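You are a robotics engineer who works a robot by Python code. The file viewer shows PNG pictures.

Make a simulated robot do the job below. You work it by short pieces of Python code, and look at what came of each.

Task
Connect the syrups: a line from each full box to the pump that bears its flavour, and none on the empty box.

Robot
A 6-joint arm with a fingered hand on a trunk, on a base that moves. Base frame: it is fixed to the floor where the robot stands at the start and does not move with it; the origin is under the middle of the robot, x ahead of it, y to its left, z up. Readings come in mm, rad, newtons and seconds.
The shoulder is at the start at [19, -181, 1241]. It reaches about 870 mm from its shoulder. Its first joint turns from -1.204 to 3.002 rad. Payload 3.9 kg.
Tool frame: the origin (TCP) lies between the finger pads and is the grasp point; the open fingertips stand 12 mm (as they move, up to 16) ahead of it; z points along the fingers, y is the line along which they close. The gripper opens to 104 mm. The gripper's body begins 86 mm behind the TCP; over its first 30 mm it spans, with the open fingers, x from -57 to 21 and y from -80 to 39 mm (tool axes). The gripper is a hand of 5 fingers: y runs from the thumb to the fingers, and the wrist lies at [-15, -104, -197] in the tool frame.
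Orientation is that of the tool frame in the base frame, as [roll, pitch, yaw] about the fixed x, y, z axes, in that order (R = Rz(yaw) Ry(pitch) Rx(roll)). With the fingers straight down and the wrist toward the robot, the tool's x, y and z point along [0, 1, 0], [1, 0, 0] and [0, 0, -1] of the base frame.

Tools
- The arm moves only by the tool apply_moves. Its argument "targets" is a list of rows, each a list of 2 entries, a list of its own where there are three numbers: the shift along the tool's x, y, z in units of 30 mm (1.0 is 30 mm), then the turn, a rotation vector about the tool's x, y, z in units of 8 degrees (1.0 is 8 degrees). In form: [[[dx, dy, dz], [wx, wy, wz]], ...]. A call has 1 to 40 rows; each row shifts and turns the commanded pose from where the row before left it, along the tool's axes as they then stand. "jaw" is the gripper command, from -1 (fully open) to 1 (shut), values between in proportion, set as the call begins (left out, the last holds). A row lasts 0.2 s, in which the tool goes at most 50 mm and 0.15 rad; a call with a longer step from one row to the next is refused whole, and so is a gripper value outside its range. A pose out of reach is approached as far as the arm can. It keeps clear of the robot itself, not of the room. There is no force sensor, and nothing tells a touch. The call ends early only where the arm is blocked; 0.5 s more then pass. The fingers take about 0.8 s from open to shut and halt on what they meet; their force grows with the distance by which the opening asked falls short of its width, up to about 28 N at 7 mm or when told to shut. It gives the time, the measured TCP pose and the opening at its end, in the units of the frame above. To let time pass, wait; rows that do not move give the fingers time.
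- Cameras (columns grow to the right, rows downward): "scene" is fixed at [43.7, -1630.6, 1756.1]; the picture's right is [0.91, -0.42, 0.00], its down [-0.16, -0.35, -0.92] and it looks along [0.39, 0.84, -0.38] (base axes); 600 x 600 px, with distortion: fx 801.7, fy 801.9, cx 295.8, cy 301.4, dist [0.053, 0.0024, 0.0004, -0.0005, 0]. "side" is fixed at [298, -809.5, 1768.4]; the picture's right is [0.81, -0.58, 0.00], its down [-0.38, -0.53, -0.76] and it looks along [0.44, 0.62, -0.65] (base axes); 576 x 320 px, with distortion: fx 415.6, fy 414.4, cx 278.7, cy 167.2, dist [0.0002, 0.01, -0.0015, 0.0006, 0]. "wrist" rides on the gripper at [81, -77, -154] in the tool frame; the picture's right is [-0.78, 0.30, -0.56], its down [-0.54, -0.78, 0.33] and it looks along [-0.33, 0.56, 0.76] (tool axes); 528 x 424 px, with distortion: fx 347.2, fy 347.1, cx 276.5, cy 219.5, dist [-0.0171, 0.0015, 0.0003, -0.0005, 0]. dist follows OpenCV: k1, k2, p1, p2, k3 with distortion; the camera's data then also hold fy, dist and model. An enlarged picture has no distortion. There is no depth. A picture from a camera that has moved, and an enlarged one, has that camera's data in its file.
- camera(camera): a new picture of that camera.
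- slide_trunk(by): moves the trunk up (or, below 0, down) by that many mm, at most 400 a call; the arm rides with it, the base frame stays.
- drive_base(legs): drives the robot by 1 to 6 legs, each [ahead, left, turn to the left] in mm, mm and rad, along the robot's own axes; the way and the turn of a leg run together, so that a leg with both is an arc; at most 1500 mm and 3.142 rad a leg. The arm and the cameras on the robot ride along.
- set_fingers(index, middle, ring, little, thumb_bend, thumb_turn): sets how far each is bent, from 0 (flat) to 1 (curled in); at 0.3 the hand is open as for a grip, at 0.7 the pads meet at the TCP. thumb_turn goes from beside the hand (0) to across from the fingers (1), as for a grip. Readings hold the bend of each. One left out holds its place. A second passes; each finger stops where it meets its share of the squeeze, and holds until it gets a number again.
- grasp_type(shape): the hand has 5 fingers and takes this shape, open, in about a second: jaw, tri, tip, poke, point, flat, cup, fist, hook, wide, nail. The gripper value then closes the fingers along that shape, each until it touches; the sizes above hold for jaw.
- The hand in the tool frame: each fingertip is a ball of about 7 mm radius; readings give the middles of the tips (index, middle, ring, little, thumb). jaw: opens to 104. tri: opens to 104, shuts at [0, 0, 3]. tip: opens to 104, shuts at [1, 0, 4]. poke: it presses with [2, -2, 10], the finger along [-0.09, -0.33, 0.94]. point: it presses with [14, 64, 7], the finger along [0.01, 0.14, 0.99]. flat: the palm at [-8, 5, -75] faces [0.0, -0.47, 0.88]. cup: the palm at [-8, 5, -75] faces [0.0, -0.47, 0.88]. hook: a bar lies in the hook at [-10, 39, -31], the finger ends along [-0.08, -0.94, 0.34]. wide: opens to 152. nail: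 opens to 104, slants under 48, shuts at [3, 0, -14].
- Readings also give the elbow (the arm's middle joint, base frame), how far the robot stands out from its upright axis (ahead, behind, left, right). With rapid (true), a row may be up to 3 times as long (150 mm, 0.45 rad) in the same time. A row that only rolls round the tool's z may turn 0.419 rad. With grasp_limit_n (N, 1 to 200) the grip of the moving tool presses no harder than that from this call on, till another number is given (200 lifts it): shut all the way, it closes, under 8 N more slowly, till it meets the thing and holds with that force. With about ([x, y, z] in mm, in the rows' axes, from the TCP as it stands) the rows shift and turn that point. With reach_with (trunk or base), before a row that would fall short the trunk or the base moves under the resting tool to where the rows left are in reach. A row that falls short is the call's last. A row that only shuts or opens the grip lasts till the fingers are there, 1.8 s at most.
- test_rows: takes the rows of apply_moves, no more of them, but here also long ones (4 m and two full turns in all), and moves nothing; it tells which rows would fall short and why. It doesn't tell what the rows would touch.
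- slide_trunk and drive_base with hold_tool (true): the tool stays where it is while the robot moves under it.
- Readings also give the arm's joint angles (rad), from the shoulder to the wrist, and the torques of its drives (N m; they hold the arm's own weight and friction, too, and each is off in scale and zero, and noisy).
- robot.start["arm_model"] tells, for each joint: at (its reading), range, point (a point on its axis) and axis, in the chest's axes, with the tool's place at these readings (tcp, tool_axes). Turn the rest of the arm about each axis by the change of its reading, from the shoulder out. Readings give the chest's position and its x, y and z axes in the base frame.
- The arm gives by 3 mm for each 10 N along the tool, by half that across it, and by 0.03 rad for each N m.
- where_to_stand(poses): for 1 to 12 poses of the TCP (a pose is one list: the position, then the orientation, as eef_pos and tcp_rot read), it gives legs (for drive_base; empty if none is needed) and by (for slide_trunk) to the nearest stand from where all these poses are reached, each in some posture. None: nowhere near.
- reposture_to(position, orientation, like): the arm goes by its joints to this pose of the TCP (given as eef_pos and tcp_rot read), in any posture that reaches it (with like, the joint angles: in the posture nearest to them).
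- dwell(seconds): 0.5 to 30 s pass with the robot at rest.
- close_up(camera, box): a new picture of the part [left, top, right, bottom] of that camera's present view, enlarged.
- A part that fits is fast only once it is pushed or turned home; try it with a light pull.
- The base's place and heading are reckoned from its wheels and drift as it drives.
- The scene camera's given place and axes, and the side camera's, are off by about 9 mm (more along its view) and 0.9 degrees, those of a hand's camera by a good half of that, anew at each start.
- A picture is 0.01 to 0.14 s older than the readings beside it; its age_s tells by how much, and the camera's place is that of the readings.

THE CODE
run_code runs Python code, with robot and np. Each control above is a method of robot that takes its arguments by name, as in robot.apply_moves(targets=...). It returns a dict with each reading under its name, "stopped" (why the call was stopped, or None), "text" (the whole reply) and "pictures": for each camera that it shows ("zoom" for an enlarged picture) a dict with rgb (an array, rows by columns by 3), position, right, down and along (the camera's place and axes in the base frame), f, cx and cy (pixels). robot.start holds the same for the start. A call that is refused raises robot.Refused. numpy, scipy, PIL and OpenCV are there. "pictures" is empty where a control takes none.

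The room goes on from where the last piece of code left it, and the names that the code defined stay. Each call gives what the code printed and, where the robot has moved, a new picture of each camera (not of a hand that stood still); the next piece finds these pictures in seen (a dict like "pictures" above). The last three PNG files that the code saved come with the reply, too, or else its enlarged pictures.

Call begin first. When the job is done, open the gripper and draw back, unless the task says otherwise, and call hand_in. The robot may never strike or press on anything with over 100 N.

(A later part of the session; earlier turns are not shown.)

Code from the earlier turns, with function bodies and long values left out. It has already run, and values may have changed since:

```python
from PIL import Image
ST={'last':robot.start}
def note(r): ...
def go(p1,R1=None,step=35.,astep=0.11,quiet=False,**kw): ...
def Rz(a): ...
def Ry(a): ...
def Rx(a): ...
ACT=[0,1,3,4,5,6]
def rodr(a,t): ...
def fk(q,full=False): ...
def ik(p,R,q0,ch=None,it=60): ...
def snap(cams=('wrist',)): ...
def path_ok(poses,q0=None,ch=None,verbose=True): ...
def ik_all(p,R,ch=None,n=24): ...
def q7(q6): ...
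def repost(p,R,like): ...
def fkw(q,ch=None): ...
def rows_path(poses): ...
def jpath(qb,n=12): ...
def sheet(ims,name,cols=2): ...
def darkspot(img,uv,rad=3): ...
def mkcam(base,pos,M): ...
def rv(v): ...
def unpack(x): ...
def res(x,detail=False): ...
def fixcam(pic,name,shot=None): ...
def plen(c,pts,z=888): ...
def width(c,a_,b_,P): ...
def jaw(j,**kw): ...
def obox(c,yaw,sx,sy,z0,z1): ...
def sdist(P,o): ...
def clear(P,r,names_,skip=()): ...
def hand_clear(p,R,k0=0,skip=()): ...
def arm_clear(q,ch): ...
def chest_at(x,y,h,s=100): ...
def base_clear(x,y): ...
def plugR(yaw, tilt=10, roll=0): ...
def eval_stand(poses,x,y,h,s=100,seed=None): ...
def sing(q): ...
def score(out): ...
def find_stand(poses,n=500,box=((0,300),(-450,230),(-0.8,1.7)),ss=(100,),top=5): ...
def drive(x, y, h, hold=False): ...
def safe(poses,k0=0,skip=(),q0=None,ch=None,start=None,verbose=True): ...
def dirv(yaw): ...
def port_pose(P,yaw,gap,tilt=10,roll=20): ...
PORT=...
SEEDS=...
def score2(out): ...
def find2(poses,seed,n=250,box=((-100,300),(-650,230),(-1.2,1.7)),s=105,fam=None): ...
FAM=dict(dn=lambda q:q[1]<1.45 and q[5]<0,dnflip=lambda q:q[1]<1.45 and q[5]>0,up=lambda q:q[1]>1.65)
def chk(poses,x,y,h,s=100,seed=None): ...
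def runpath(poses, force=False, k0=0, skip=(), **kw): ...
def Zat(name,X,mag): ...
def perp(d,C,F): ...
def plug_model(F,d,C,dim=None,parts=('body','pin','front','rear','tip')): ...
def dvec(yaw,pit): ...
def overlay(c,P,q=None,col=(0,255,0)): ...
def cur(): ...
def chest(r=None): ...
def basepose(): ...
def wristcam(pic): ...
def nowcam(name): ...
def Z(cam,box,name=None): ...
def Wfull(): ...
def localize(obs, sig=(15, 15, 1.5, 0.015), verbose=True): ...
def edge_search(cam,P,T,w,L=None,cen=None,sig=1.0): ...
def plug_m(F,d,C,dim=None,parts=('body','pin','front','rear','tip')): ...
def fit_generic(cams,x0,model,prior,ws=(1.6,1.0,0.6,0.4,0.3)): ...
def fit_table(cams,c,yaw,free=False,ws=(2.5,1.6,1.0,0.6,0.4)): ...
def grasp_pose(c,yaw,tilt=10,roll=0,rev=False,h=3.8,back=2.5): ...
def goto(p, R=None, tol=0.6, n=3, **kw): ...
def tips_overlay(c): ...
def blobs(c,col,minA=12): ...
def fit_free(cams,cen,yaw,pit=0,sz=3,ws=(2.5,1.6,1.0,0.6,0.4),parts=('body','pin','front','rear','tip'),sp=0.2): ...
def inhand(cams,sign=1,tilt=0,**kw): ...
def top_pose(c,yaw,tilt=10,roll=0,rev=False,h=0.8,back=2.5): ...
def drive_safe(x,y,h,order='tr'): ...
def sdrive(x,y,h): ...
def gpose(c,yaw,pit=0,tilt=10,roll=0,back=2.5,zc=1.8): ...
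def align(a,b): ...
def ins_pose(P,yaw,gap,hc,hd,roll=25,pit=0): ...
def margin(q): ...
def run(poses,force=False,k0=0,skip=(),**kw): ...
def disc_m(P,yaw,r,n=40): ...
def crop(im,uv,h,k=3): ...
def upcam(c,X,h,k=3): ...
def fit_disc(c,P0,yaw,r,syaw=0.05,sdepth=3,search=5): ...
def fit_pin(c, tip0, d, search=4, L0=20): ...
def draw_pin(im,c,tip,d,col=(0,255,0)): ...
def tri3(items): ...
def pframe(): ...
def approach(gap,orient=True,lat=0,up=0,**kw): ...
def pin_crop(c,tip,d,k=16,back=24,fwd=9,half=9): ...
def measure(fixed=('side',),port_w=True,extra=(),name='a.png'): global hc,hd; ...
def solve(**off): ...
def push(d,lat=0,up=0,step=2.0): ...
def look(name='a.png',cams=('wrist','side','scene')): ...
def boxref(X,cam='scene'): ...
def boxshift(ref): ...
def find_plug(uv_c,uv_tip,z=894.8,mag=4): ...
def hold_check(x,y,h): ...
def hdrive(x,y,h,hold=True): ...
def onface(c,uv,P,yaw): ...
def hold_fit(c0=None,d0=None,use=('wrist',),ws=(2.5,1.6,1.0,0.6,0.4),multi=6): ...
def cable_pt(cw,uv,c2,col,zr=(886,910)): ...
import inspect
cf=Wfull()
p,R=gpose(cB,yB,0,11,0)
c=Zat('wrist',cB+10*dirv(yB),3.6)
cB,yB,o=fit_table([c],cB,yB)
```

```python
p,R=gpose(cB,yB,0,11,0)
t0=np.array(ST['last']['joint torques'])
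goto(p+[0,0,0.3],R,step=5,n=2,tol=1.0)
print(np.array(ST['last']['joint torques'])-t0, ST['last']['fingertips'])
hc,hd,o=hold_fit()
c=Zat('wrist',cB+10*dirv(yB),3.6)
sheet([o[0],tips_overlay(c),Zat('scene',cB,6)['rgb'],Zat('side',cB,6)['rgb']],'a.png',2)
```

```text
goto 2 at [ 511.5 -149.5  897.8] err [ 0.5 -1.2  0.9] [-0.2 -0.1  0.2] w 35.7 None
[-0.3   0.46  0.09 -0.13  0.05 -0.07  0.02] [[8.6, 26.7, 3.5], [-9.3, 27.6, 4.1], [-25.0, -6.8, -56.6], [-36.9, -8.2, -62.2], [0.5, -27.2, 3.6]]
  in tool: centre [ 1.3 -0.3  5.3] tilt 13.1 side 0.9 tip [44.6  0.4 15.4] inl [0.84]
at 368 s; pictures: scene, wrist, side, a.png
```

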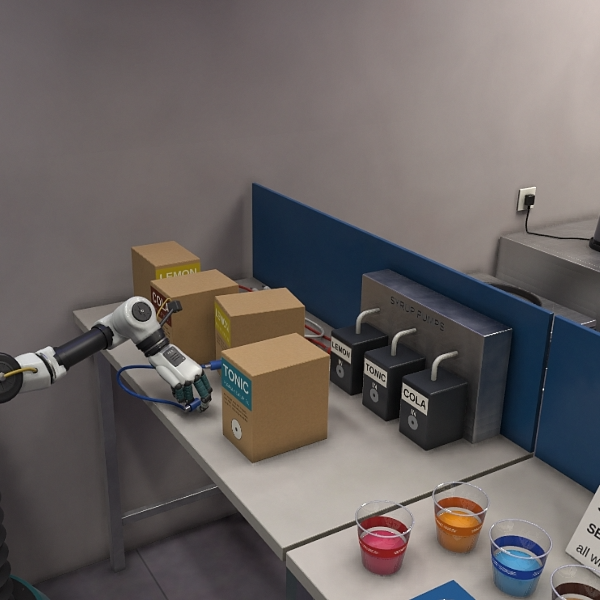

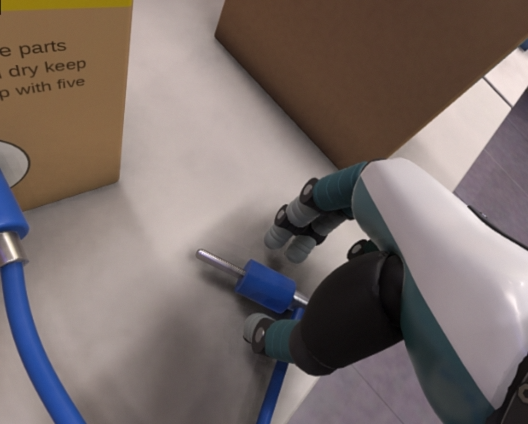

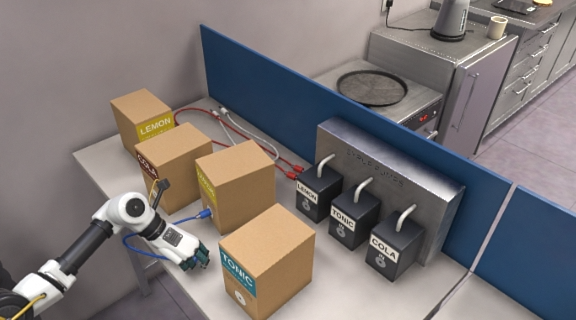

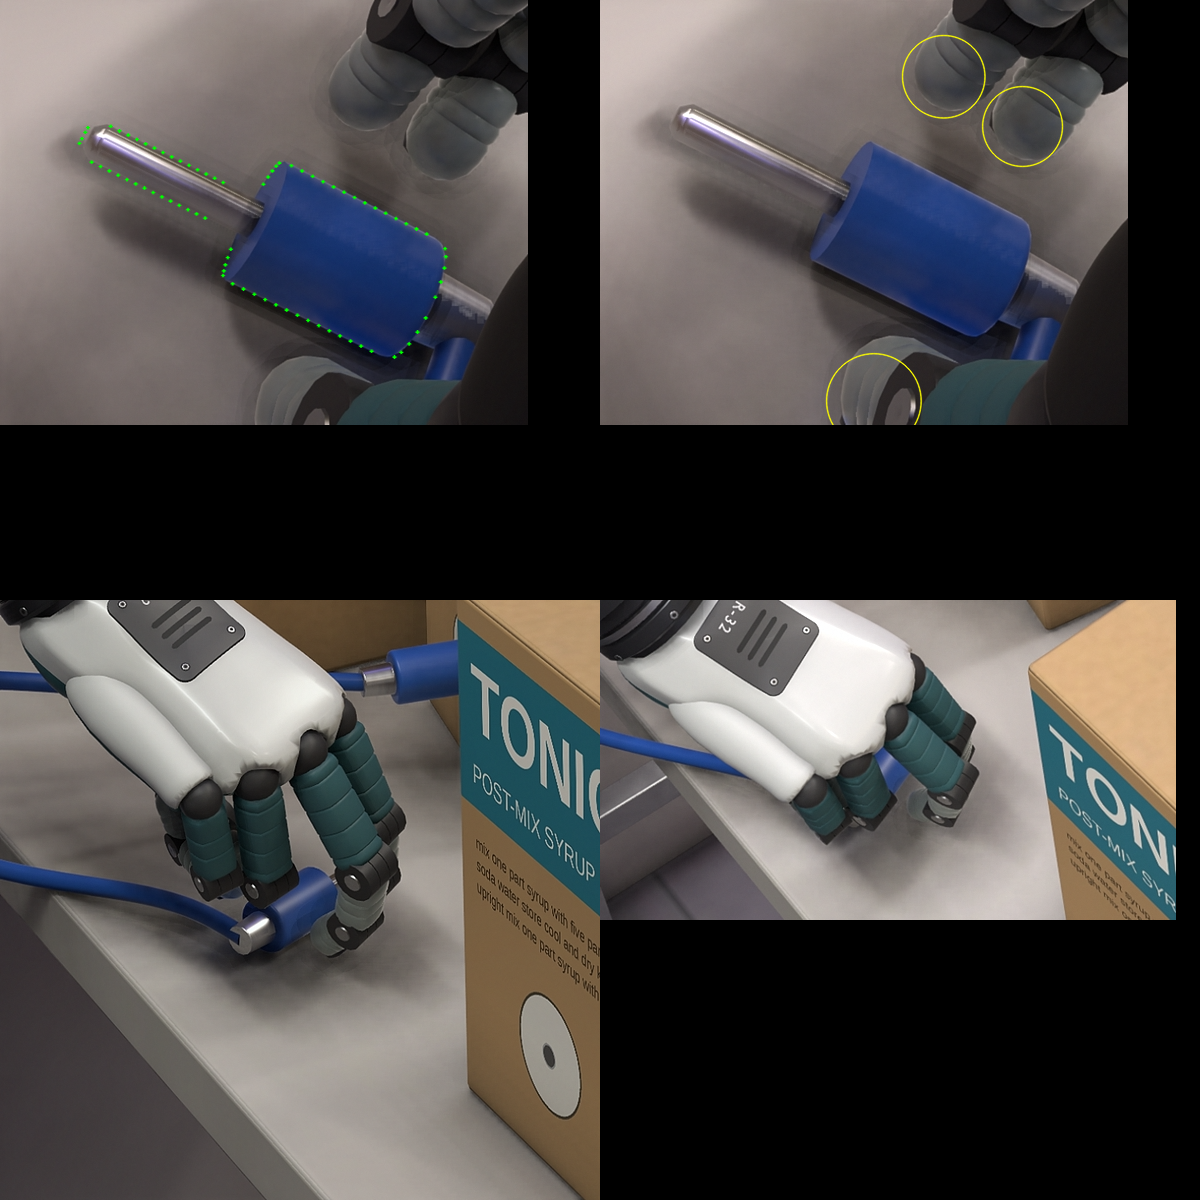

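```python
p0,R0_=cur();t0=np.array(ST['last']['joint torques'])
go(p0+[0,0,-2.5]-0.6*dirv(yB),R0_,step=2,quiet=True)
print(cur()[0],np.array(ST['last']['joint torques'])-t0, ST['last']['fingertips'])
hc,hd,o=hold_fit()
p,R=cur();print('world centre',p+R@hc)
sheet([o[0],Zat('scene',cB,6)['rgb']],'a.png',2)
```

```text
[ 510.059 -149.563  895.357] [-0.34 -0.35 -0.1   0.17 -0.06  0.12  0.01] [[8.6, 26.7, 3.5], [-9.3, 27.6, 4.1], [-25.0, -6.8, -56.6], [-36.9, -8.2, -62.2], [0.5, -27.2, 3.6]]
  in tool: centre [ 1.8 -0.   3.8] tilt 12.3 side 0.7 tip [45.3  0.5 13.3] inl [0.82]
world centre [ 512.224 -148.282  892.012]
at 369 s; pictures: scene, wrist, side, a.png
```

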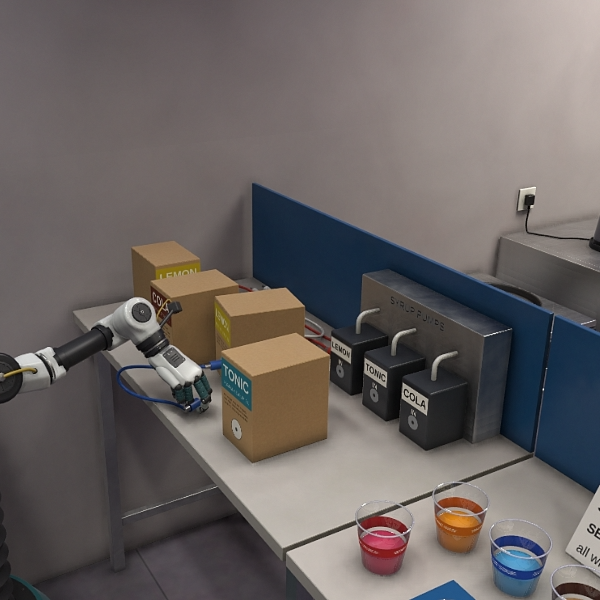

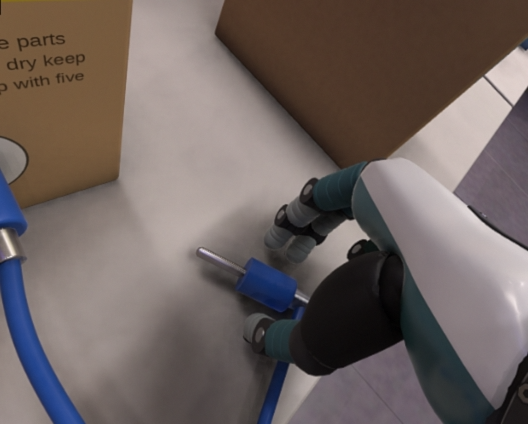

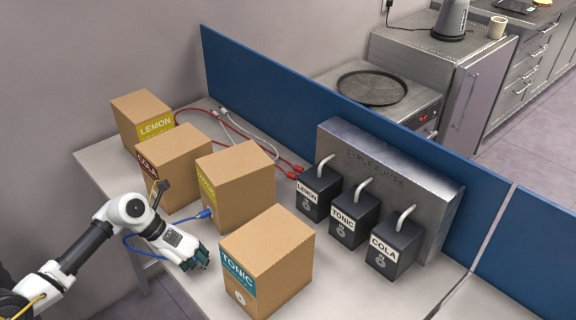

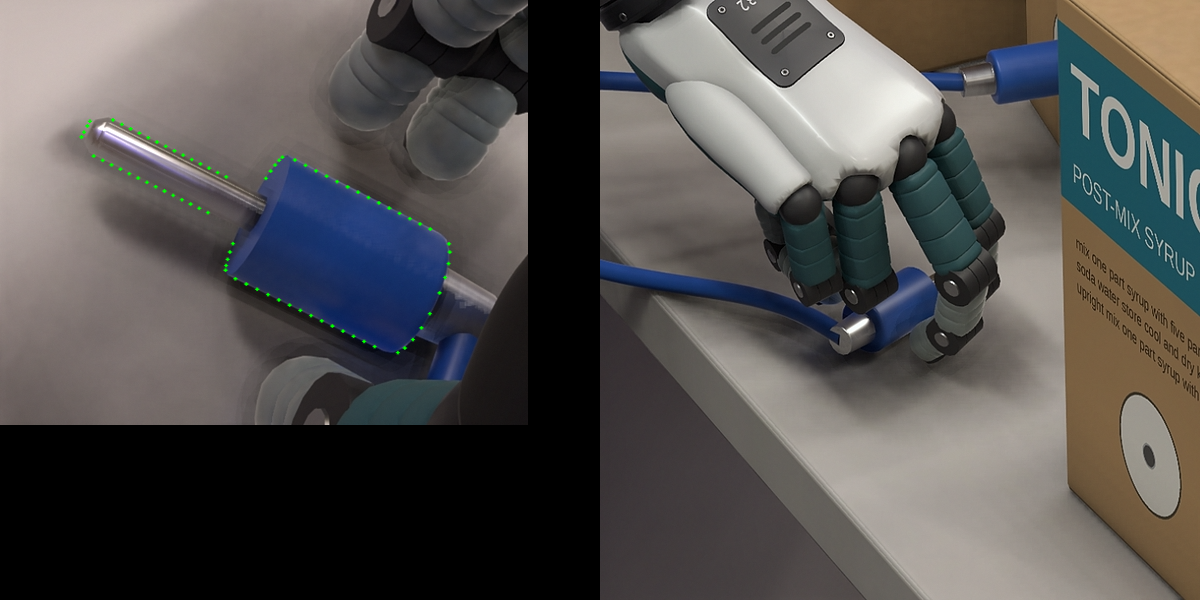

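```python
p0,R0_=cur();t0=np.array(ST['last']['joint torques'])
go(p0+[0,0,-2.0],R0_,step=2,quiet=True)
print(cur()[0],np.array(ST['last']['joint torques'])-t0, ST['last']['fingertips'])
hc,hd,o=hold_fit()
p,R=cur();print('world centre',p+R@hc)
sheet([o[0],Zat('scene',cB,6)['rgb']],'a.png',2)
```

```text
[ 510.338 -148.059  893.257] [ 1.    0.17  0.   -0.04 -0.01  0.02  0.03] [[8.6, 26.7, 3.5], [-9.3, 27.6, 4.1], [-25.0, -6.8, -56.6], [-36.9, -8.2, -62.2], [0.5, -27.2, 3.6]]
  in tool: centre [2.  0.5 2.3] tilt 12.2 side 0.6 tip [45.4  1.  11.7] inl [0.85]
world centre [ 512.632 -147.299  891.393]
at 370 s; pictures: scene, wrist, side, a.png
```

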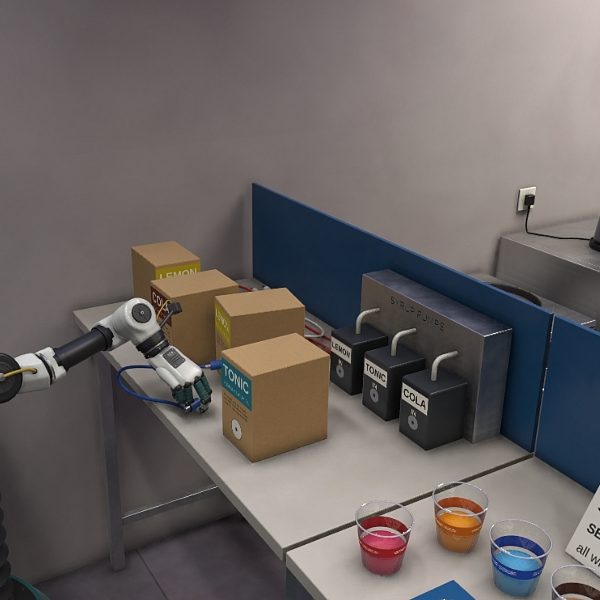

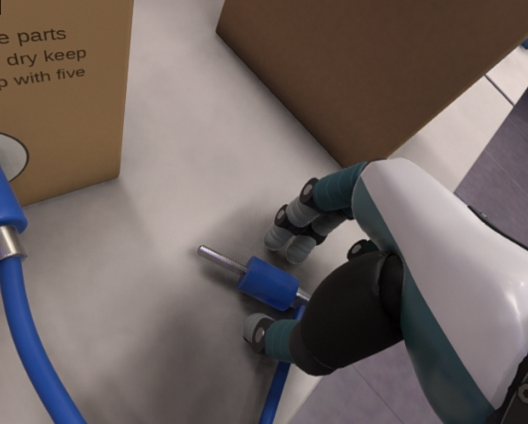

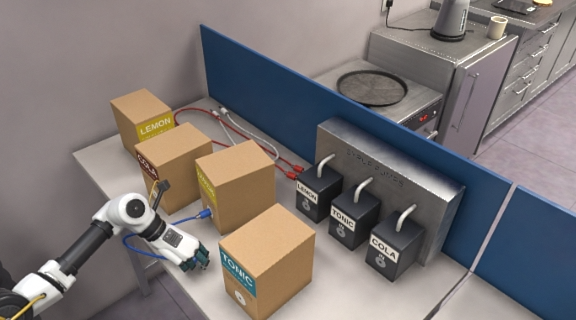

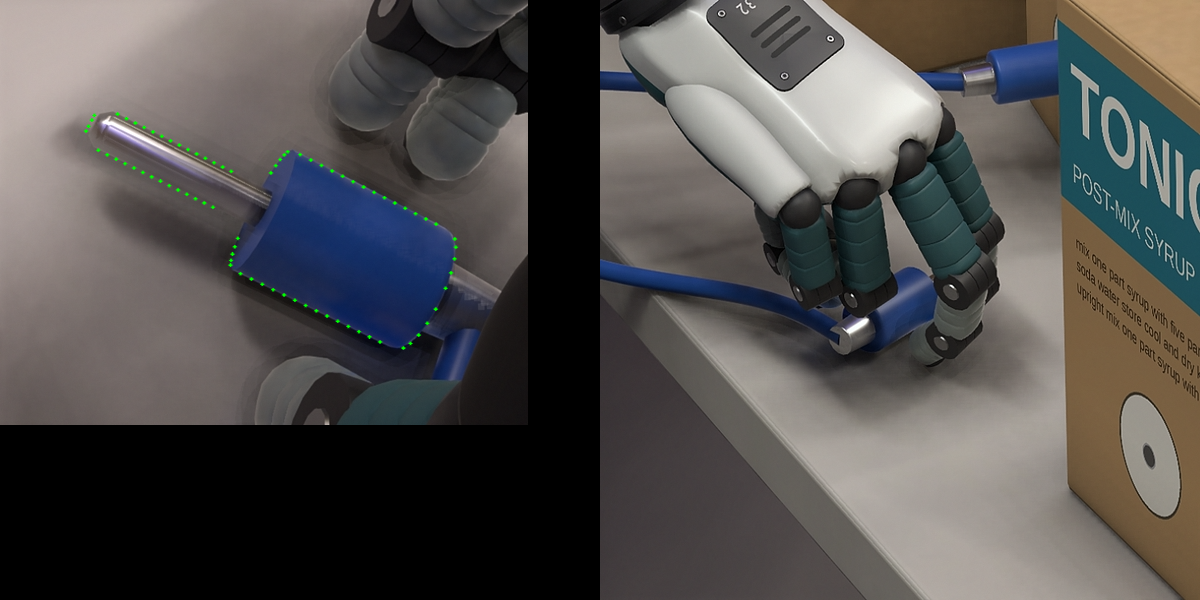

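```python
p0,R0_=cur();t0=np.array(ST['last']['joint torques'])
go(p0+[0,0,-0.7],R0_,step=2,quiet=True)
print(cur()[0],np.array(ST['last']['joint torques'])-t0)
jaw(1.0,grasp_limit_n=18)
hc,hd,o=hold_fit()
p,R=cur();print('world centre',p+R@hc)
sheet([o[0],Zat('scene',cB,6)['rgb']],'a.png',2)
```

```text
[ 510.26  -149.66   893.257] [-0.39 -0.34 -0.03 -0.2   0.04 -0.16 -0.07]
jaw 1.0 w 14.5 [0.63, 0.63, 0.97, 0.98, 0.64, 1.0] [[9.3, 15.3, 4.4], [-8.7, 15.8, 4.8], [-25.6, -6.9, -57.2], [-36.3, -8.0, -64.0], [0.1, -15.5, 2.9]]
  in tool: centre [1.8 1.2 1. ] tilt 12.9 side -1.6 tip [45.2 -0.  10.9] inl [0.78]
world centre [ 512.691 -149.604  892.633]
at 372 s; pictures: scene, wrist, side, a.png
```

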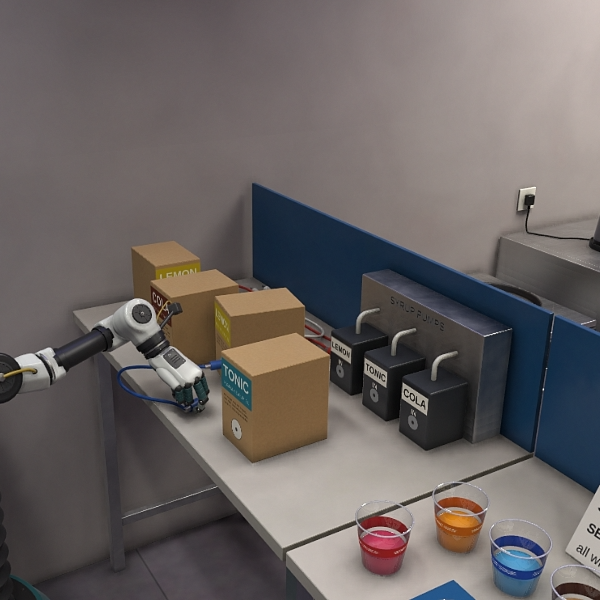

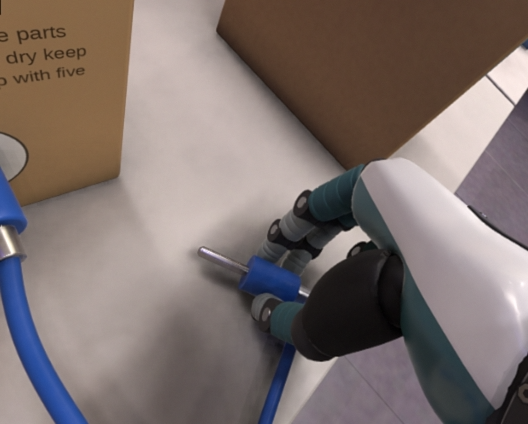

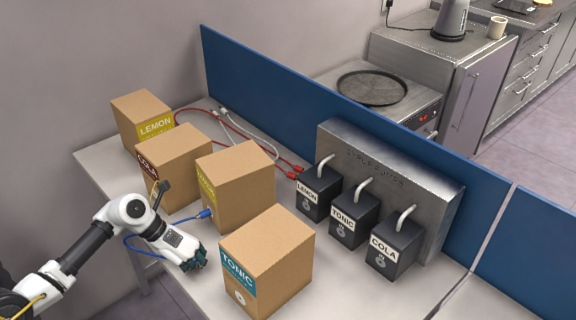

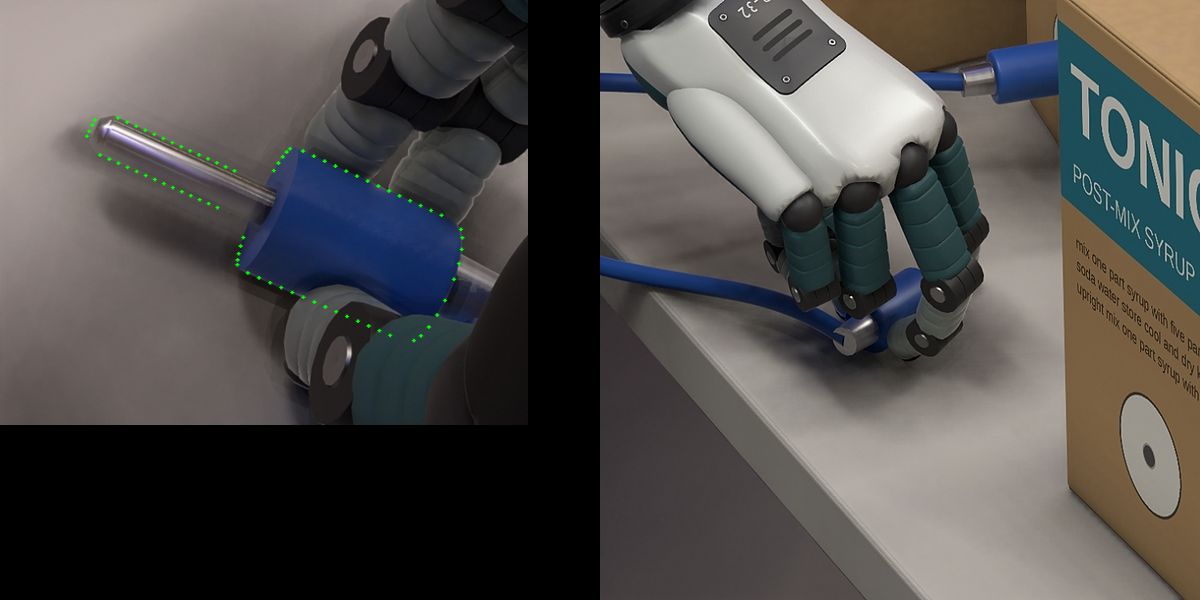

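```python
p0,R0_=cur()
go(p0+[0,0,45],R0_,step=8)
hc,hd,o=hold_fit();sheet([o[0]],'a.png',1)
PL,ypl=PORT['pL']
for roll in (15,20,25,30):
    print(roll,[ (g,)+tuple(hand_clear(*ins_pose(PL,6,g,hc,hd,roll),3)) for g in (50,35,25,10,-30)])
for roll in (20,25):
  for x in (560,600,640,680,720,760):
    print(roll,x,[(z,)+max([(hand_clear(np.array([x,y,z]),ins_pose(PL,6,0,hc,hd,roll)[1],3)[0],y) for y in range(-220,-160,5)]) for z in (930,960,990,1020,1050)])
```

```text
t 373.3 pos [ 503.6 -158.3  939.9] rot [ 3.137 -0.19   0.518] w 13.8 stop None
   err [-0.69 -0.71 -0.3 ] [-0.058  0.099 -0.   ]
  in tool: centre [0.7 2.4 3. ] tilt 13.1 side -2.4 tip [43.9  0.5 13. ] inl [0.88]
15 [(50, 1.6, 'palm2', 'tonic'), (35, 3.0, 'palm2', 'tonic'), (25, 8.0, 'palm2', 'tonic'), (10, 7.1, 'neck2', 'lemon'), (-30, 0.6, 'pipI', 'pL')]
20 [(50, -4.9, 'palm2', 'tonic'), (35, -2.9, 'palm2', 'tonic'), (25, 3.3, 'palm2', 'tonic'), (10, 15.8, 'palm2', 'tonic'), (-30, 1.1, 'pipI', 'pL')]
25 [(50, -11.1, 'palm2', 'tonic'), (35, -8.1, 'palm2', 'tonic'), (25, -0.4, 'palm2', 'tonic'), (10, 13.4, 'palm2', 'tonic'), (-30, 1.5, 'pipI', 'pL')]
30 [(50, -17.0, 'palm2', 'tonic'), (35, -12.0, 'palm2', 'tonic'), (25, -2.6, 'palm2', 'tonic'), (10, 11.3, 'palm4', 'tonic'), (-30, 1.7, 'pipI', 'pL')]
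20 560 [(930, 38.8, -165), (960, 39.0, -165), (990, 39.0, -165), (1020, 39.0, -165), (1050, 42.7, -165)]
20 600 [(930, 24.0, -175), (960, 24.0, -175), (990, 24.0, -175), (1020, 24.0, -175), (1050, 26.1, -175)]
20 640 [(930, 14.4, -180), (960, 19.3, -175), (990, 19.3, -175), (1020, 19.3, -175), (1050, 22.1, -175)]
20 680 [(930, 9.5, -180), (960, 14.5, -175), (990, 14.5, -175), (1020, 14.5, -175), (1050, 18.1, -175)]
20 720 [(930, 10.4, -180), (960, 14.1, -175), (990, 14.1, -175), (1020, 14.1, -175), (1050, 16.0, -175)]
20 760 [(930, 10.2, -185), (960, 15.1, -180), (990, 15.1, -180), (1020, 16.3, -180), (1050, 23.5, -185)]
25 560 [(930, 34.4, -165), (960, 35.0, -165), (990, 35.0, -165), (1020, 35.0, -165), (1050, 40.6, -165)]
25 600 [(930, 22.0, -170), (960, 22.0, -170), (990, 22.0, -170), (1020, 22.0, -170), (1050, 27.4, -175)]
25 640 [(930, 17.6, -170), (960, 17.6, -170), (990, 17.6, -170), (1020, 17.6, -170), (1050, 22.6, -175)]
25 680 [(930, 14.8, -170), (960, 14.8, -170), (990, 14.8, -170), (1020, 14.8, -170), (1050, 18.7, -170)]
25 720 [(930, 12.9, -175), (960, 12.9, -175), (990, 12.9, -175), (1020, 15.2, -175), (1050, 16.3, -170)]
25 760 [(930, 14.2, -175), (960, 14.2, -175), (990, 14.2, -175), (1020, 14.2, -175), (1050, 23.0, -185)]
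at 373 s; pictures: scene, wrist, side, a.png
```

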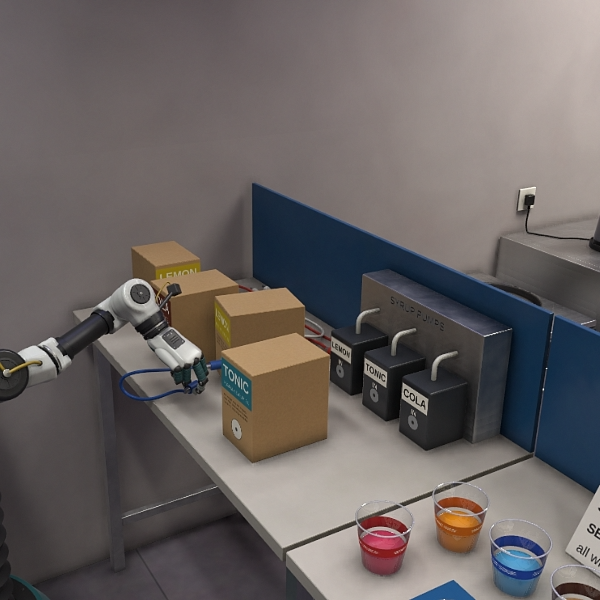

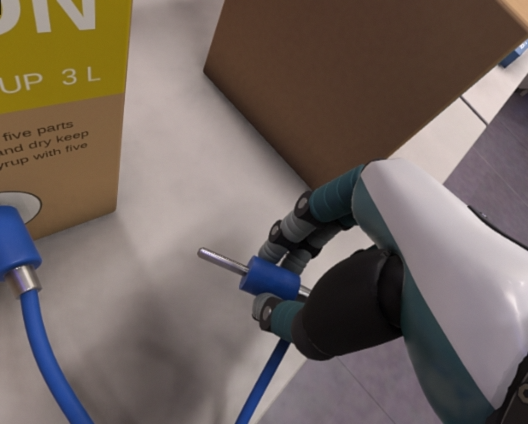

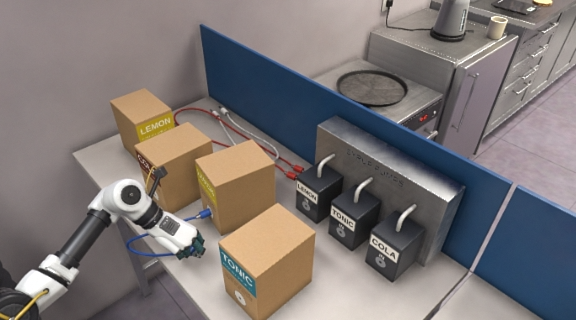

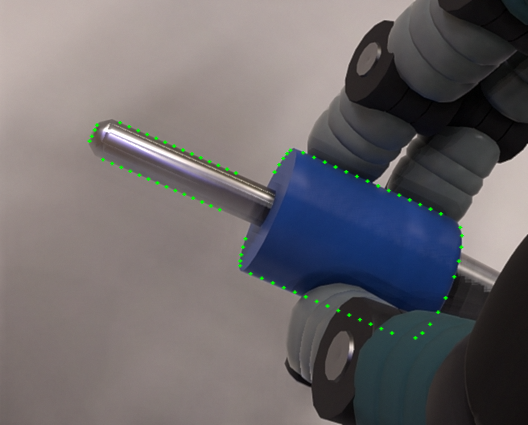

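```python
Rp=ins_pose(PL,6,0,hc,hd,20)[1]
poses=[(np.array([560,-172,1010.]),Rp),(np.array([640,-175,1040.]),Rp),(np.array([720,-177,1040.]),Rp),(np.array([770,-185,1000.]),Rp),ins_pose(PL,6,22,hc,hd,20),ins_pose(PL,6,-30,hc,hd,20)]
for st in [(130,150,0.34),(120,110,0.34),(100,130,0.3),(90,130,0.4),(100,160,0.2)]: chk(poses,*st)
r_=find2(poses,SEEDS['dn'],n=150,box=((0,220),(0,230),(-0.1,0.8)),s=100,fam=FAM['dn'])
```

```text
stand 130 150 0.34 base clear 82
  no
stand 120 110 0.34 base clear 119
  no
stand 100 130 0.3 base clear 98
  no
stand 90 130 0.4 base clear 97
  no
stand 100 160 0.2 base clear 68
  no
   none
at 373 s; pictures: none, as the robot has not moved
```

```python
def chk2(poses,x,y,h,s=100,seed=None):
    ch=chest_at(x,y,h,s);q=np.array(seed if seed is not None else SEEDS['dn']);print('stand',x,y,h,'base',round(base_clear(x,y)))
    for p,R in poses:
        q,e=ik(p,R,q,ch,60);print('   ',np.round(p),'e %.1f'%e,q[ACT].round(2),arm_clear(q,ch),round(sing(q)),round(margin(q),2))
print(np.array(ST['last']['joint angles']))
for st in [(130,150,0.34),(100,130,0.3),(60,130,0.35)]: chk2(poses,*st)
print(robot.start['arm_model'])
```

```text
[ 0.023  0.497  0.     1.803 -0.136 -1.588  1.536]
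stand 130 150 0.34 base 82
    [ 560. -172. 1010.] e 111.5 [-0.51  1.51  2.4   1.08 -1.47  2.82] (142.0, 'fore', 'cola') 11 0.11
    [ 640. -175. 1040.] e 5.7 [-0.29  1.46  2.12  1.   -1.5   2.55] (132.5, 'fore', 'lemon') 5 0.4
    [ 720. -177. 1040.] e 0.0 [-0.75  2.18  1.82  1.45 -0.79  2.65] (117.4, 'fore', 'lemon') 64 0.35
    [ 770. -185. 1000.] e 0.0 [-1.05  2.41  1.52  1.79 -0.55  2.47] (76.0, 'fore', 'lemon') 42 0.1
    [ 776. -198.  930.] e 94.7 [-1.15  2.46  1.37  1.89 -0.4   2.44] (65.4, 'fore', 'lemon') 28 0.0
    [ 827. -192.  930.] e 186.3 [-1.15  2.57  1.06  2.43 -0.49  2.  ] (142.6, 'fore', 'lemon') 30 0.0
stand 100 130 0.3 base 98
    [ 560. -172. 1010.] e 0.0 [-0.23  1.09  2.24  0.72 -1.76  2.45] (154.3, 'fore', 'lemon') 18 0.24
    [ 640. -175. 1040.] e 8.3 [ 0.25  0.7   1.91  0.41 -2.01  1.98] (109.9, 'el', 'tonic') 62 0.0
    [ 720. -177. 1040.] e 0.0 [ 0.56  0.52  1.49  0.15 -1.92  1.72] (82.0, 'fore', 'lemon') 95 0.08
    [ 770. -185. 1000.] e 0.0 [ 0.71  0.46  1.12  0.05 -1.69  1.65] (52.2, 'fore', 'lemon') 88 0.32
    [ 776. -198.  930.] e 0.0 [ 0.7   0.44  0.89  0.03 -1.45  1.65] (7.0, 'fore', 'lemon') 71 0.55
    [ 827. -192.  930.] e 9.8 [ 0.97  0.38  0.44 -0.06 -1.25  1.61] (12.3, 'fore', 'lemon') 27 0.41
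stand 60 130 0.35 base 94
    [ 560. -172. 1010.] e 0.0 [-0.15  1.07  2.12  0.72 -1.76  2.39] (152.5, 'fore', 'lemon') 26 0.24
    [ 640. -175. 1040.] e 0.0 [ 0.32  0.72  1.77  0.4  -1.98  1.95] (120.8, 'el', 'tonic') 68 0.03
    [ 720. -177. 1040.] e 0.0 [ 0.65  0.55  1.31  0.14 -1.84  1.7 ] (89.3, 'fore', 'lemon') 90 0.17
    [ 770. -185. 1000.] e 0.0 [ 0.84  0.48  0.85  0.02 -1.56  1.63] (66.2, 'fore', 'lemon') 65 0.44
    [ 776. -198.  930.] e 0.0 [ 0.92  0.46  0.49 -0.02 -1.27  1.62] (8.0, 'fore', 'lemon') 31 0.46
    [ 827. -192.  930.] e 53.8 [ 0.96  0.41  0.49 -0.02 -1.29  1.56] (21.0, 'fore', 'lemon') 31 0.46
{'at': [0.64734, 1.76191, 0.0, 2.4192, 1.67203, -1.40708, 0.84142], 'range': [[-1.15192, 2.96706], [-0.40143, 2.56563], [0.0, 0.0], [0.03491, 2.51327], [-2.86234, 2.86234], [-2.00713, 2.00713], [-3.00197, 3.00197]], 'point': [[40.0, -107.1, 1.5], [40.0, -176.7, 1.7], [28.6, -274.2, 17.1], [25.9, -501.4, 71.1], [101.0, -449.2, 115.0], [263.2, -338.2, 202.4], [297.8, -338.4, 159.7]], 'axis': [[-0.0001, -1.0, 0.0037], [-0.7977, -0.0021, -0.603], [0.0, 0.0, 0.0], [-0.592, 0.1929, 0.7825], [0.6134, 0.7376, 0.2823], [0.5798, -0.6633, 0.4731], [0.629, -0.0046, -0.7774]], 'slides': [False, False, False, False, False, False, False], 'tcp': [374.4, -324.3, 8.8], 'tool_axes': [[-0.0004, 1.0, -0.0063], [0.9994, 0.0006, 0.0345], [0.0345, -0.0062, -0.9994]]}
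at 373 s; pictures: none, as the robot has not moved
```

```python
for roll in (20,24):
    poses=[ins_pose(PL,6,22,hc,hd,roll),ins_pose(PL,6,-31,hc,hd,roll)]
    r_=find2(poses,SEEDS['dn'],n=250,box=((0,260),(-150,230),(-0.4,0.9)),s=100,fam=FAM['dn'])
    print([np.round(t[:4],2) for t in r_[:12:2]])
```

```text
   [  0.16  88.54 128.06   0.46 100.  ]
       [ 0.51  0.65  1.04  0.25 -1.5   1.76] (6.6, 'fore', 'lemon') 72
       [ 0.97  0.56  0.34  0.02 -1.19  1.63] (7.9, 'fore', 'lemon') 14
[array([  0.16,  88.54, 128.06,   0.46]), array([  0.16,  99.63, 154.31,   0.46]), array([  0.16,  84.41, 118.76,   0.48]), array([  0.16, 101.6 , 137.63,   0.46]), array([  0.16, 104.11, 130.73,   0.46]), array([  0.15, 107.06, 144.79,   0.49])]
   [  0.33 123.31 183.03   0.39 100.  ]
       [ 0.45  0.72  1.09  0.4  -1.48  1.7 ] (13.3, 'fore', 'lemon') 70
       [ 0.86  0.61  0.51  0.18 -1.27  1.53] (15.2, 'fore', 'lemon') 27
[array([  0.33, 123.31, 183.03,   0.39]), array([  0.32, 122.83, 176.28,   0.43]), array([  0.32, 115.6 , 169.21,   0.45]), array([  0.32,  95.64, 108.31,   0.44]), array([  0.32, 114.51, 126.9 ,   0.41]), array([  0.31, 118.35, 186.73,   0.47])]
at 373 s; pictures: none, as the robot has not moved
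```

```python
poses=[ins_pose(PL,6,22,hc,hd,22),ins_pose(PL,6,-31,hc,hd,22)]
out=[]
for h in np.arange(-0.6,1.3,0.15):
  for y in range(-400,231,45):
    for x in range(60,300,30):
        if base_clear(x,y)<20: continue
        sh=np.array([x,y])+Rz(np.degrees(h))[:2,:2]@[11,-181]
        d=np.hypot(*(sh-[780,-160]))
        if d>640 or d<380: continue
        o=eval_stand(poses,x,y,h,108,SEEDS['dn'])
        if o is None: continue
        out.append((min(c[0] for q,c in o),min(margin(q) for q,c in o),min(sing(q) for q,c in o),x,y,round(h,2),o[0][0][ACT].round(2),o[1][0][ACT].round(2),o[0][1][1:],o[1][1][1:]))
out=[o for o in out if o[1]>0.15 and o[2]>25]
out.sort(key=lambda t:-t[0])
for o in out[:14]:print(*[round(v,2) if isinstance(v,float) else v for v in o])
print()
for o in [o for o in out if o[6][1]<1.4 and o[7][1]<1.4][:14]:print(*[round(v,2) if isinstance(v,float) else v for v in o])
```

```text
9.7 0.55 32.84 120 185 0.45 [ 0.35  0.79  1.12  0.45 -1.44  1.77] [ 0.76  0.67  0.59  0.22 -1.28  1.57] ('fore', 'lemon') ('fore', 'lemon')
9.2 0.45 33.71 90 50 0.45 [ 0.55  0.5   1.08  0.13 -1.55  1.82] [ 0.89  0.44  0.52 -0.01 -1.31  1.74] ('fore', 'lemon') ('fore', 'lemon')
9.2 0.49 50.91 120 140 0.45 [ 0.35  0.72  1.21  0.38 -1.52  1.83] [ 0.69  0.61  0.76  0.2  -1.37  1.67] ('fore', 'lemon') ('fore', 'lemon')
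9.0 0.42 39.26 90 5 0.45 [ 0.58  0.41  1.08  0.05 -1.59  1.86] [ 0.89  0.37  0.55 -0.06 -1.34  1.8 ] ('fore', 'lemon') ('fore', 'lemon')
8.9 0.43 62.13 120 95 0.45 [ 0.38  0.63  1.26  0.29 -1.58  1.86] [ 0.67  0.54  0.85  0.14 -1.44  1.73] ('fore', 'lemon') ('fore', 'lemon')
8.8 0.41 38.65 90 -40 0.45 [ 0.62  0.32  1.06 -0.04 -1.6   1.89] [ 0.92  0.29  0.53 -0.12 -1.35  1.86] ('fore', 'lemon') ('fore', 'lemon')
8.8 0.38 69.64 120 50 0.45 [ 0.42  0.53  1.28  0.19 -1.63  1.89] [ 0.68  0.47  0.89  0.08 -1.48  1.79] ('fore', 'lemon') ('fore', 'lemon')
8.8 0.26 46.82 90 -175 1.05 [-0.2   1.09  1.62  0.8  -1.54  2.74] [ 0.12  0.92  1.31  0.61 -1.6   2.46] ('fore', 'lemon') ('fore', 'lemon')
8.7 0.55 60.68 150 185 0.45 [ 0.15  0.88  1.33  0.57 -1.46  1.9 ] [ 0.5   0.73  0.95  0.36 -1.41  1.69] ('fore', 'lemon') ('fore', 'lemon')
8.6 0.3 38.78 120 -85 0.3 [ 0.69  0.05  1.01 -0.26 -1.59  1.87] [ 0.97  0.06  0.49 -0.27 -1.35  1.92] ('fore', 'lemon') ('fore', 'lemon')
8.6 0.41 30.92 90 -85 0.45 [ 0.67  0.23  1.02 -0.12 -1.6   1.92] [ 0.98  0.22  0.44 -0.18 -1.33  1.93] ('fore', 'lemon') ('fore', 'lemon')
8.5 0.47 72.05 150 140 0.45 [ 0.19  0.79  1.4   0.47 -1.54  1.94] [ 0.49  0.66  1.05  0.3  -1.48  1.76] ('fore', 'lemon') ('fore', 'lemon')
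8.5 0.59 34.96 90 140 0.6 [ 0.19  0.92  1.18  0.6  -1.42  1.94] [ 0.65  0.77  0.65  0.32 -1.31  1.68] ('fore', 'lemon') ('fore', 'lemon')
8.5 0.28 53.51 60 -265 1.2 [-0.05  1.02  1.44  0.75 -1.6   2.72] [ 0.28  0.89  1.07  0.54 -1.58  2.44] ('fore', 'lemon') ('fore', 'lemon')

9.7 0.55 32.84 120 185 0.45 [ 0.35  0.79  1.12  0.45 -1.44  1.77] [ 0.76  0.67  0.59  0.22 -1.28  1.57] ('fore', 'lemon') ('fore', 'lemon')
9.2 0.45 33.71 90 50 0.45 [ 0.55  0.5   1.08  0.13 -1.55  1.82] [ 0.89  0.44  0.52 -0.01 -1.31  1.74] ('fore', 'lemon') ('fore', 'lemon')
9.2 0.49 50.91 120 140 0.45 [ 0.35  0.72  1.21  0.38 -1.52  1.83] [ 0.69  0.61  0.76  0.2  -1.37  1.67] ('fore', 'lemon') ('fore', 'lemon')
9.0 0.42 39.26 90 5 0.45 [ 0.58  0.41  1.08  0.05 -1.59  1.86] [ 0.89  0.37  0.55 -0.06 -1.34  1.8 ] ('fore', 'lemon') ('fore', 'lemon')
8.9 0.43 62.13 120 95 0.45 [ 0.38  0.63  1.26  0.29 -1.58  1.86] [ 0.67  0.54  0.85  0.14 -1.44  1.73] ('fore', 'lemon') ('fore', 'lemon')
8.8 0.41 38.65 90 -40 0.45 [ 0.62  0.32  1.06 -0.04 -1.6   1.89] [ 0.92  0.29  0.53 -0.12 -1.35  1.86] ('fore', 'lemon') ('fore', 'lemon')
8.8 0.38 69.64 120 50 0.45 [ 0.42  0.53  1.28  0.19 -1.63  1.89] [ 0.68  0.47  0.89  0.08 -1.48  1.79] ('fore', 'lemon') ('fore', 'lemon')
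8.8 0.26 46.82 90 -175 1.05 [-0.2   1.09  1.62  0.8  -1.54  2.74] [ 0.12  0.92  1.31  0.61 -1.6   2.46] ('fore', 'lemon') ('fore', 'lemon')
8.7 0.55 60.68 150 185 0.45 [ 0.15  0.88  1.33  0.57 -1.46  1.9 ] [ 0.5   0.73  0.95  0.36 -1.41  1.69] ('fore', 'lemon') ('fore', 'lemon')
8.6 0.3 38.78 120 -85 0.3 [ 0.69  0.05  1.01 -0.26 -1.59  1.87] [ 0.97  0.06  0.49 -0.27 -1.35  1.92] ('fore', 'lemon') ('fore', 'lemon')
8.6 0.41 30.92 90 -85 0.45 [ 0.67  0.23  1.02 -0.12 -1.6   1.92] [ 0.98  0.22  0.44 -0.18 -1.33  1.93] ('fore', 'lemon') ('fore', 'lemon')
8.5 0.47 72.05 150 140 0.45 [ 0.19  0.79  1.4   0.47 -1.54  1.94] [ 0.49  0.66  1.05  0.3  -1.48  1.76] ('fore', 'lemon') ('fore', 'lemon')
8.5 0.59 34.96 90 140 0.6 [ 0.19  0.92  1.18  0.6  -1.42  1.94] [ 0.65  0.77  0.65  0.32 -1.31  1.68] ('fore', 'lemon') ('fore', 'lemon')
8.5 0.28 53.51 60 -265 1.2 [-0.05  1.02  1.44  0.75 -1.6   2.72] [ 0.28  0.89  1.07  0.54 -1.58  2.44] ('fore', 'lemon') ('fore', 'lemon')
at 373 s; pictures: none, as the robot has not moved
```

```python
def RP(pit,roll=22,yaw=6): return ins_pose(PL,yaw,0,hc,hd,roll,pit)[1]
for pit in (0,15):
    poses=[(np.array([540,-165,990.]),RP(pit)),(np.array([600,-172,990.]),RP(pit)),(np.array([660,-175,990.]),RP(pit)),(np.array([720,-175,985.]),RP(pit*0.7)),(np.array([765,-183,970.]),RP(pit*0.3)),ins_pose(PL,6,18,hc,hd,22)]
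    print([hand_clear(p,R,3) for p,R in poses])
    for st in [(120,95,0.45),(110,50,0.4),(125,-20,0.3)]:chk2(poses[::-1],*st)
```

```text
[(39.8, 'mcpI', 'tonic'), (22.3, 'thumb', 'lemon'), (15.2, 'mcpI', 'tonic'), (15.2, 'thumb', 'lemon'), (10.9, 'palm2', 'tonic'), (7.6, 'palm2', 'tonic')]
stand 120 95 0.45 base 121
    [ 780. -197.  930.] e 0.0 [ 0.4   0.63  1.26  0.29 -1.6   1.86] (9.0, 'fore', 'lemon') 87 0.41
    [ 765. -183.  970.] e 0.0 [ 0.36  0.67  1.45  0.34 -1.74  1.92] (33.9, 'fore', 'lemon') 86 0.27
    [ 720. -175.  985.] e 0.0 [ 0.18  0.77  1.72  0.47 -1.82  2.09] (50.8, 'el', 'tonic') 71 0.19
    [ 660. -175.  990.] e 0.0 [-0.16  1.07  2.02  0.74 -1.7   2.43] (78.6, 'fore', 'lemon') 32 0.31
    [ 600. -172.  990.] e 56.1 [-0.29  1.07  2.26  0.83 -1.78  2.61] (119.4, 'fore', 'lemon') 21 0.23
    [ 540. -165.  990.] e 122.5 [-0.45  1.07  2.5   0.91 -1.86  2.8 ] (144.6, 'fore', 'cola') 10 0.02
stand 110 50 0.4 base 135
    [ 780. -197.  930.] e 0.0 [ 0.55  0.45  1.15  0.09 -1.61  1.81] (5.4, 'fore', 'lemon') 93 0.4
    [ 765. -183.  970.] e 0.0 [ 0.53  0.45  1.33  0.11 -1.76  1.83] (26.7, 'fore', 'lemon') 102 0.24
    [ 720. -175.  985.] e 0.0 [ 0.39  0.48  1.61  0.16 -1.9   1.92] (46.3, 'fore', 'lemon') 99 0.1
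    [ 660. -175.  990.] e 0.0 [ 0.19  0.56  1.9   0.28 -1.99  2.06] (72.8, 'fore', 'lemon') 74 0.01
    [ 600. -172.  990.] e 6.7 [-0.02  0.65  2.15  0.38 -2.01  2.24] (106.3, 'fore', 'lemon') 49 0.0
    [ 540. -165.  990.] e 8.5 [-0.22  0.71  2.37  0.42 -2.01  2.4 ] (149.8, 'fore', 'tonic') 28 0.0
stand 125 -20 0.3 base 128
    [ 780. -197.  930.] e 0.0 [ 0.64  0.17  1.11 -0.15 -1.62  1.8 ] (3.7, 'fore', 'lemon') 103 0.38
    [ 765. -183.  970.] e 0.0 [ 0.63  0.15  1.27 -0.17 -1.78  1.79] (23.7, 'fore', 'lemon') 118 0.23
    [ 720. -175.  985.] e 0.0 [ 0.52  0.12  1.52 -0.2  -1.91  1.78] (37.9, 'fore', 'lemon') 134 0.09
    [ 660. -175.  990.] e 8.7 [ 0.37  0.1   1.79 -0.23 -2.01  1.77] (63.9, 'fore', 'lemon') 116 0.0
    [ 600. -172.  990.] e 34.9 [ 0.23  0.04  2.   -0.31 -2.01  1.74] (92.7, 'fore', 'lemon') 98 0.0
    [ 540. -165.  990.] e 42.0 [ 0.09 -0.08  2.18 -0.45 -2.01  1.65] (128.9, 'fore', 'cola') 84 0.0
[(40.0, 'mcpI', 'tonic'), (25.7, 'mcpI', 'tonic'), (15.4, 'mcpI', 'tonic'), (11.6, 'mcpI', 'tonic'), (9.3, 'palm2', 'tonic'), (7.6, 'palm2', 'tonic')]
stand 120 95 0.45 base 121
    [ 780. -197.  930.] e 0.0 [ 0.4   0.63  1.26  0.29 -1.6   1.86] (9.0, 'fore', 'lemon') 87 0.41
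    [ 765. -183.  970.] e 0.0 [ 0.28  0.7   1.53  0.36 -1.67  1.99] (37.0, 'fore', 'lemon') 87 0.34
    [ 720. -175.  985.] e 0.0 [-0.02  0.88  1.86  0.48 -1.59  2.28] (45.7, 'fore', 'lemon') 60 0.42
    [ 660. -175.  990.] e 34.3 [-0.68  1.55  2.14  0.6  -1.12  3.  ] (89.9, 'fore', 'lemon') 25 0.0
    [ 600. -172.  990.] e 133.1 [-0.83  1.55  2.4   0.65 -1.16  3.  ] (147.8, 'fore', 'cola') 25 0.0
    [ 540. -165.  990.] e 137.7 [-0.8   1.22  2.51  0.54 -1.45  3.  ] (166.8, 'fore', 'cola') 6 0.0
stand 110 50 0.4 base 135
    [ 780. -197.  930.] e 0.0 [ 0.55  0.45  1.15  0.09 -1.61  1.81] (5.4, 'fore', 'lemon') 93 0.4
    [ 765. -183.  970.] e 0.0 [ 0.46  0.47  1.42  0.12 -1.71  1.88] (25.8, 'fore', 'lemon') 107 0.3
    [ 720. -175.  985.] e 0.0 [ 0.24  0.52  1.76  0.17 -1.74  2.03] (47.0, 'fore', 'lemon') 97 0.27
    [ 660. -175.  990.] e 0.0 [-0.04  0.63  2.06  0.21 -1.71  2.24] (76.6, 'fore', 'lemon') 66 0.3
    [ 600. -172.  990.] e 0.0 [-0.26  0.71  2.27  0.23 -1.71  2.4 ] (130.1, 'fore', 'lemon') 41 0.24
    [ 540. -165.  990.] e 0.0 [-0.45  0.7   2.44  0.14 -1.72  2.48] (169.9, 'fore', 'cola') 27 0.07
stand 125 -20 0.3 base 128
    [ 780. -197.  930.] e 0.0 [ 0.64  0.17  1.11 -0.15 -1.62  1.8 ] (3.7, 'fore', 'lemon') 103 0.38
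    [ 765. -183.  970.] e 0.0 [ 0.57  0.15  1.35 -0.17 -1.73  1.81] (20.2, 'fore', 'lemon') 126 0.28
    [ 720. -175.  985.] e 0.0 [ 0.39  0.12  1.67 -0.22 -1.77  1.84] (40.6, 'fore', 'lemon') 132 0.24
    [ 660. -175.  990.] e 0.0 [ 0.19  0.08  1.95 -0.28 -1.78  1.84] (69.2, 'fore', 'lemon') 108 0.23
    [ 600. -172.  990.] e 0.0 [ 0.05 -0.01  2.14 -0.36 -1.81  1.8 ] (110.6, 'fore', 'lemon') 91 0.2
    [ 540. -165.  990.] e 0.0 [-0.1  -0.17  2.3  -0.51 -1.78  1.69] (138.7, 'fore', 'cola') 80 0.08
at 373 s; pictures: none, as the robot has not moved
```

```python
pit=10
poses=[(np.array([600,-170,975.]),RP(pit,23)),(np.array([660,-174,975.]),RP(pit,23)),(np.array([720,-174,975.]),RP(pit*0.6,23)),(np.array([765,-182,965.]),RP(0,23)),ins_pose(PL,6,16,hc,hd,23),ins_pose(PL,6,-31,hc,hd,23)]
for st in [(105,70,0.42),(100,60,0.42),(110,75,0.40)]:chk2(poses,*st,s=105,seed=q7([-0.2,0.7,2.2,0.3,-1.8,2.3]))
print(safe([(np.array([530,-160,975.]),RP(5,10,20)),poses[0]],3,('table',)))
```

```text
stand 105 70 0.42 base 138
    [ 600. -170.  975.] e 0.0 [-0.34  0.93  2.21  0.44 -1.6   2.54] (120.6, 'fore', 'lemon') 32 0.3
    [ 660. -174.  975.] e 0.0 [-0.07  0.75  1.99  0.37 -1.66  2.28] (65.3, 'fore', 'lemon') 63 0.34
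    [ 720. -174.  975.] e 0.0 [ 0.24  0.61  1.68  0.29 -1.73  2.03] (43.5, 'fore', 'lemon') 93 0.28
    [ 765. -182.  965.] e 0.0 [ 0.49  0.53  1.31  0.19 -1.71  1.85] (28.6, 'fore', 'lemon') 95 0.29
    [ 782. -197.  930.] e 0.0 [ 0.54  0.51  1.1   0.17 -1.56  1.8 ] (10.5, 'fore', 'lemon') 85 0.45
    [ 828. -192.  930.] e 0.0 [ 0.82  0.45  0.67  0.05 -1.38  1.72] (11.7, 'fore', 'lemon') 47 0.63
stand 100 60 0.42 base 144
    [ 600. -170.  975.] e 0.0 [-0.26  0.8   2.19  0.37 -1.68  2.44] (117.1, 'fore', 'lemon') 43 0.32
    [ 660. -174.  975.] e 0.0 [-0.02  0.68  1.96  0.32 -1.7   2.23] (64.1, 'fore', 'lemon') 70 0.31
    [ 720. -174.  975.] e 0.0 [ 0.27  0.57  1.65  0.24 -1.74  2.01] (42.4, 'fore', 'lemon') 97 0.27
    [ 765. -182.  965.] e 0.0 [ 0.52  0.5   1.28  0.16 -1.71  1.84] (28.5, 'fore', 'lemon') 96 0.3
    [ 782. -197.  930.] e 0.0 [ 0.57  0.49  1.07  0.14 -1.56  1.8 ] (10.8, 'fore', 'lemon') 84 0.45
    [ 828. -192.  930.] e 0.0 [ 0.86  0.43  0.61  0.02 -1.35  1.72] (11.7, 'fore', 'lemon') 42 0.57
stand 110 75 0.4 base 133
    [ 600. -170.  975.] e 0.0 [-0.33  0.89  2.21  0.42 -1.61  2.5 ] (119.2, 'fore', 'lemon') 35 0.3
    [ 660. -174.  975.] e 0.0 [-0.06  0.73  1.99  0.36 -1.67  2.25] (64.6, 'fore', 'lemon') 65 0.33
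    [ 720. -174.  975.] e 0.0 [ 0.24  0.59  1.68  0.27 -1.73  2.01] (42.7, 'fore', 'lemon') 94 0.27
    [ 765. -182.  965.] e 0.0 [ 0.5   0.51  1.31  0.18 -1.72  1.83] (27.6, 'fore', 'lemon') 97 0.29
    [ 782. -197.  930.] e 0.0 [ 0.55  0.5   1.11  0.16 -1.56  1.79] (9.4, 'fore', 'lemon') 86 0.44
    [ 828. -192.  930.] e 0.0 [ 0.82  0.44  0.68  0.04 -1.38  1.71] (11.8, 'fore', 'lemon') 49 0.63
[ 530. -160.  975.] err 0.0 marg 0.33 sing 79 [ 0.07  0.68  1.83  0.18 -1.67  1.85] (51.0, 'pipM', 'tonic') (105.1, 'fore', 'cola')
[ 600. -170.  975.] err 0.0 marg 0.35 sing 82 [ 0.29  0.68  1.53  0.34 -1.57  1.97] (24.2, 'thumb', 'lemon') (101.1, 'fore', 'lemon')
True
at 373 s; pictures: none, as the robot has not moved
```

```python
ok=runpath([(np.array([530,-160,975.]),RP(5,10,20)),(np.array([585,-170,975.]),RP(10,22))],k0=3,skip=('table',))
hc2,hd2,o=hold_fit(hc,hd);sheet([o[0]],'a.png',1)
```

```text
[ 585. -170.  975.] err 0.0 marg 0.35 sing 81 [ 0.23  0.7   1.6   0.35 -1.59  2.02] (29.5, 'mcpI', 'tonic') (114.6, 'fore', 'lemon')
t 375.1 pos [ 578.2 -178.3  976.7] rot [-2.718 -0.367 -0.039] w 13.8 stop None
   err [-0.456  0.786 -0.243] [0.225, 0.703, 0.0, 1.625, 0.346, -1.6, 2.019]
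  in tool: centre [0.6 2.4 3.2] tilt 13.1 side -2.5 tip [43.9  0.5 13.2] inl [0.89]
at 375 s; pictures: scene, wrist, side, a.png
```

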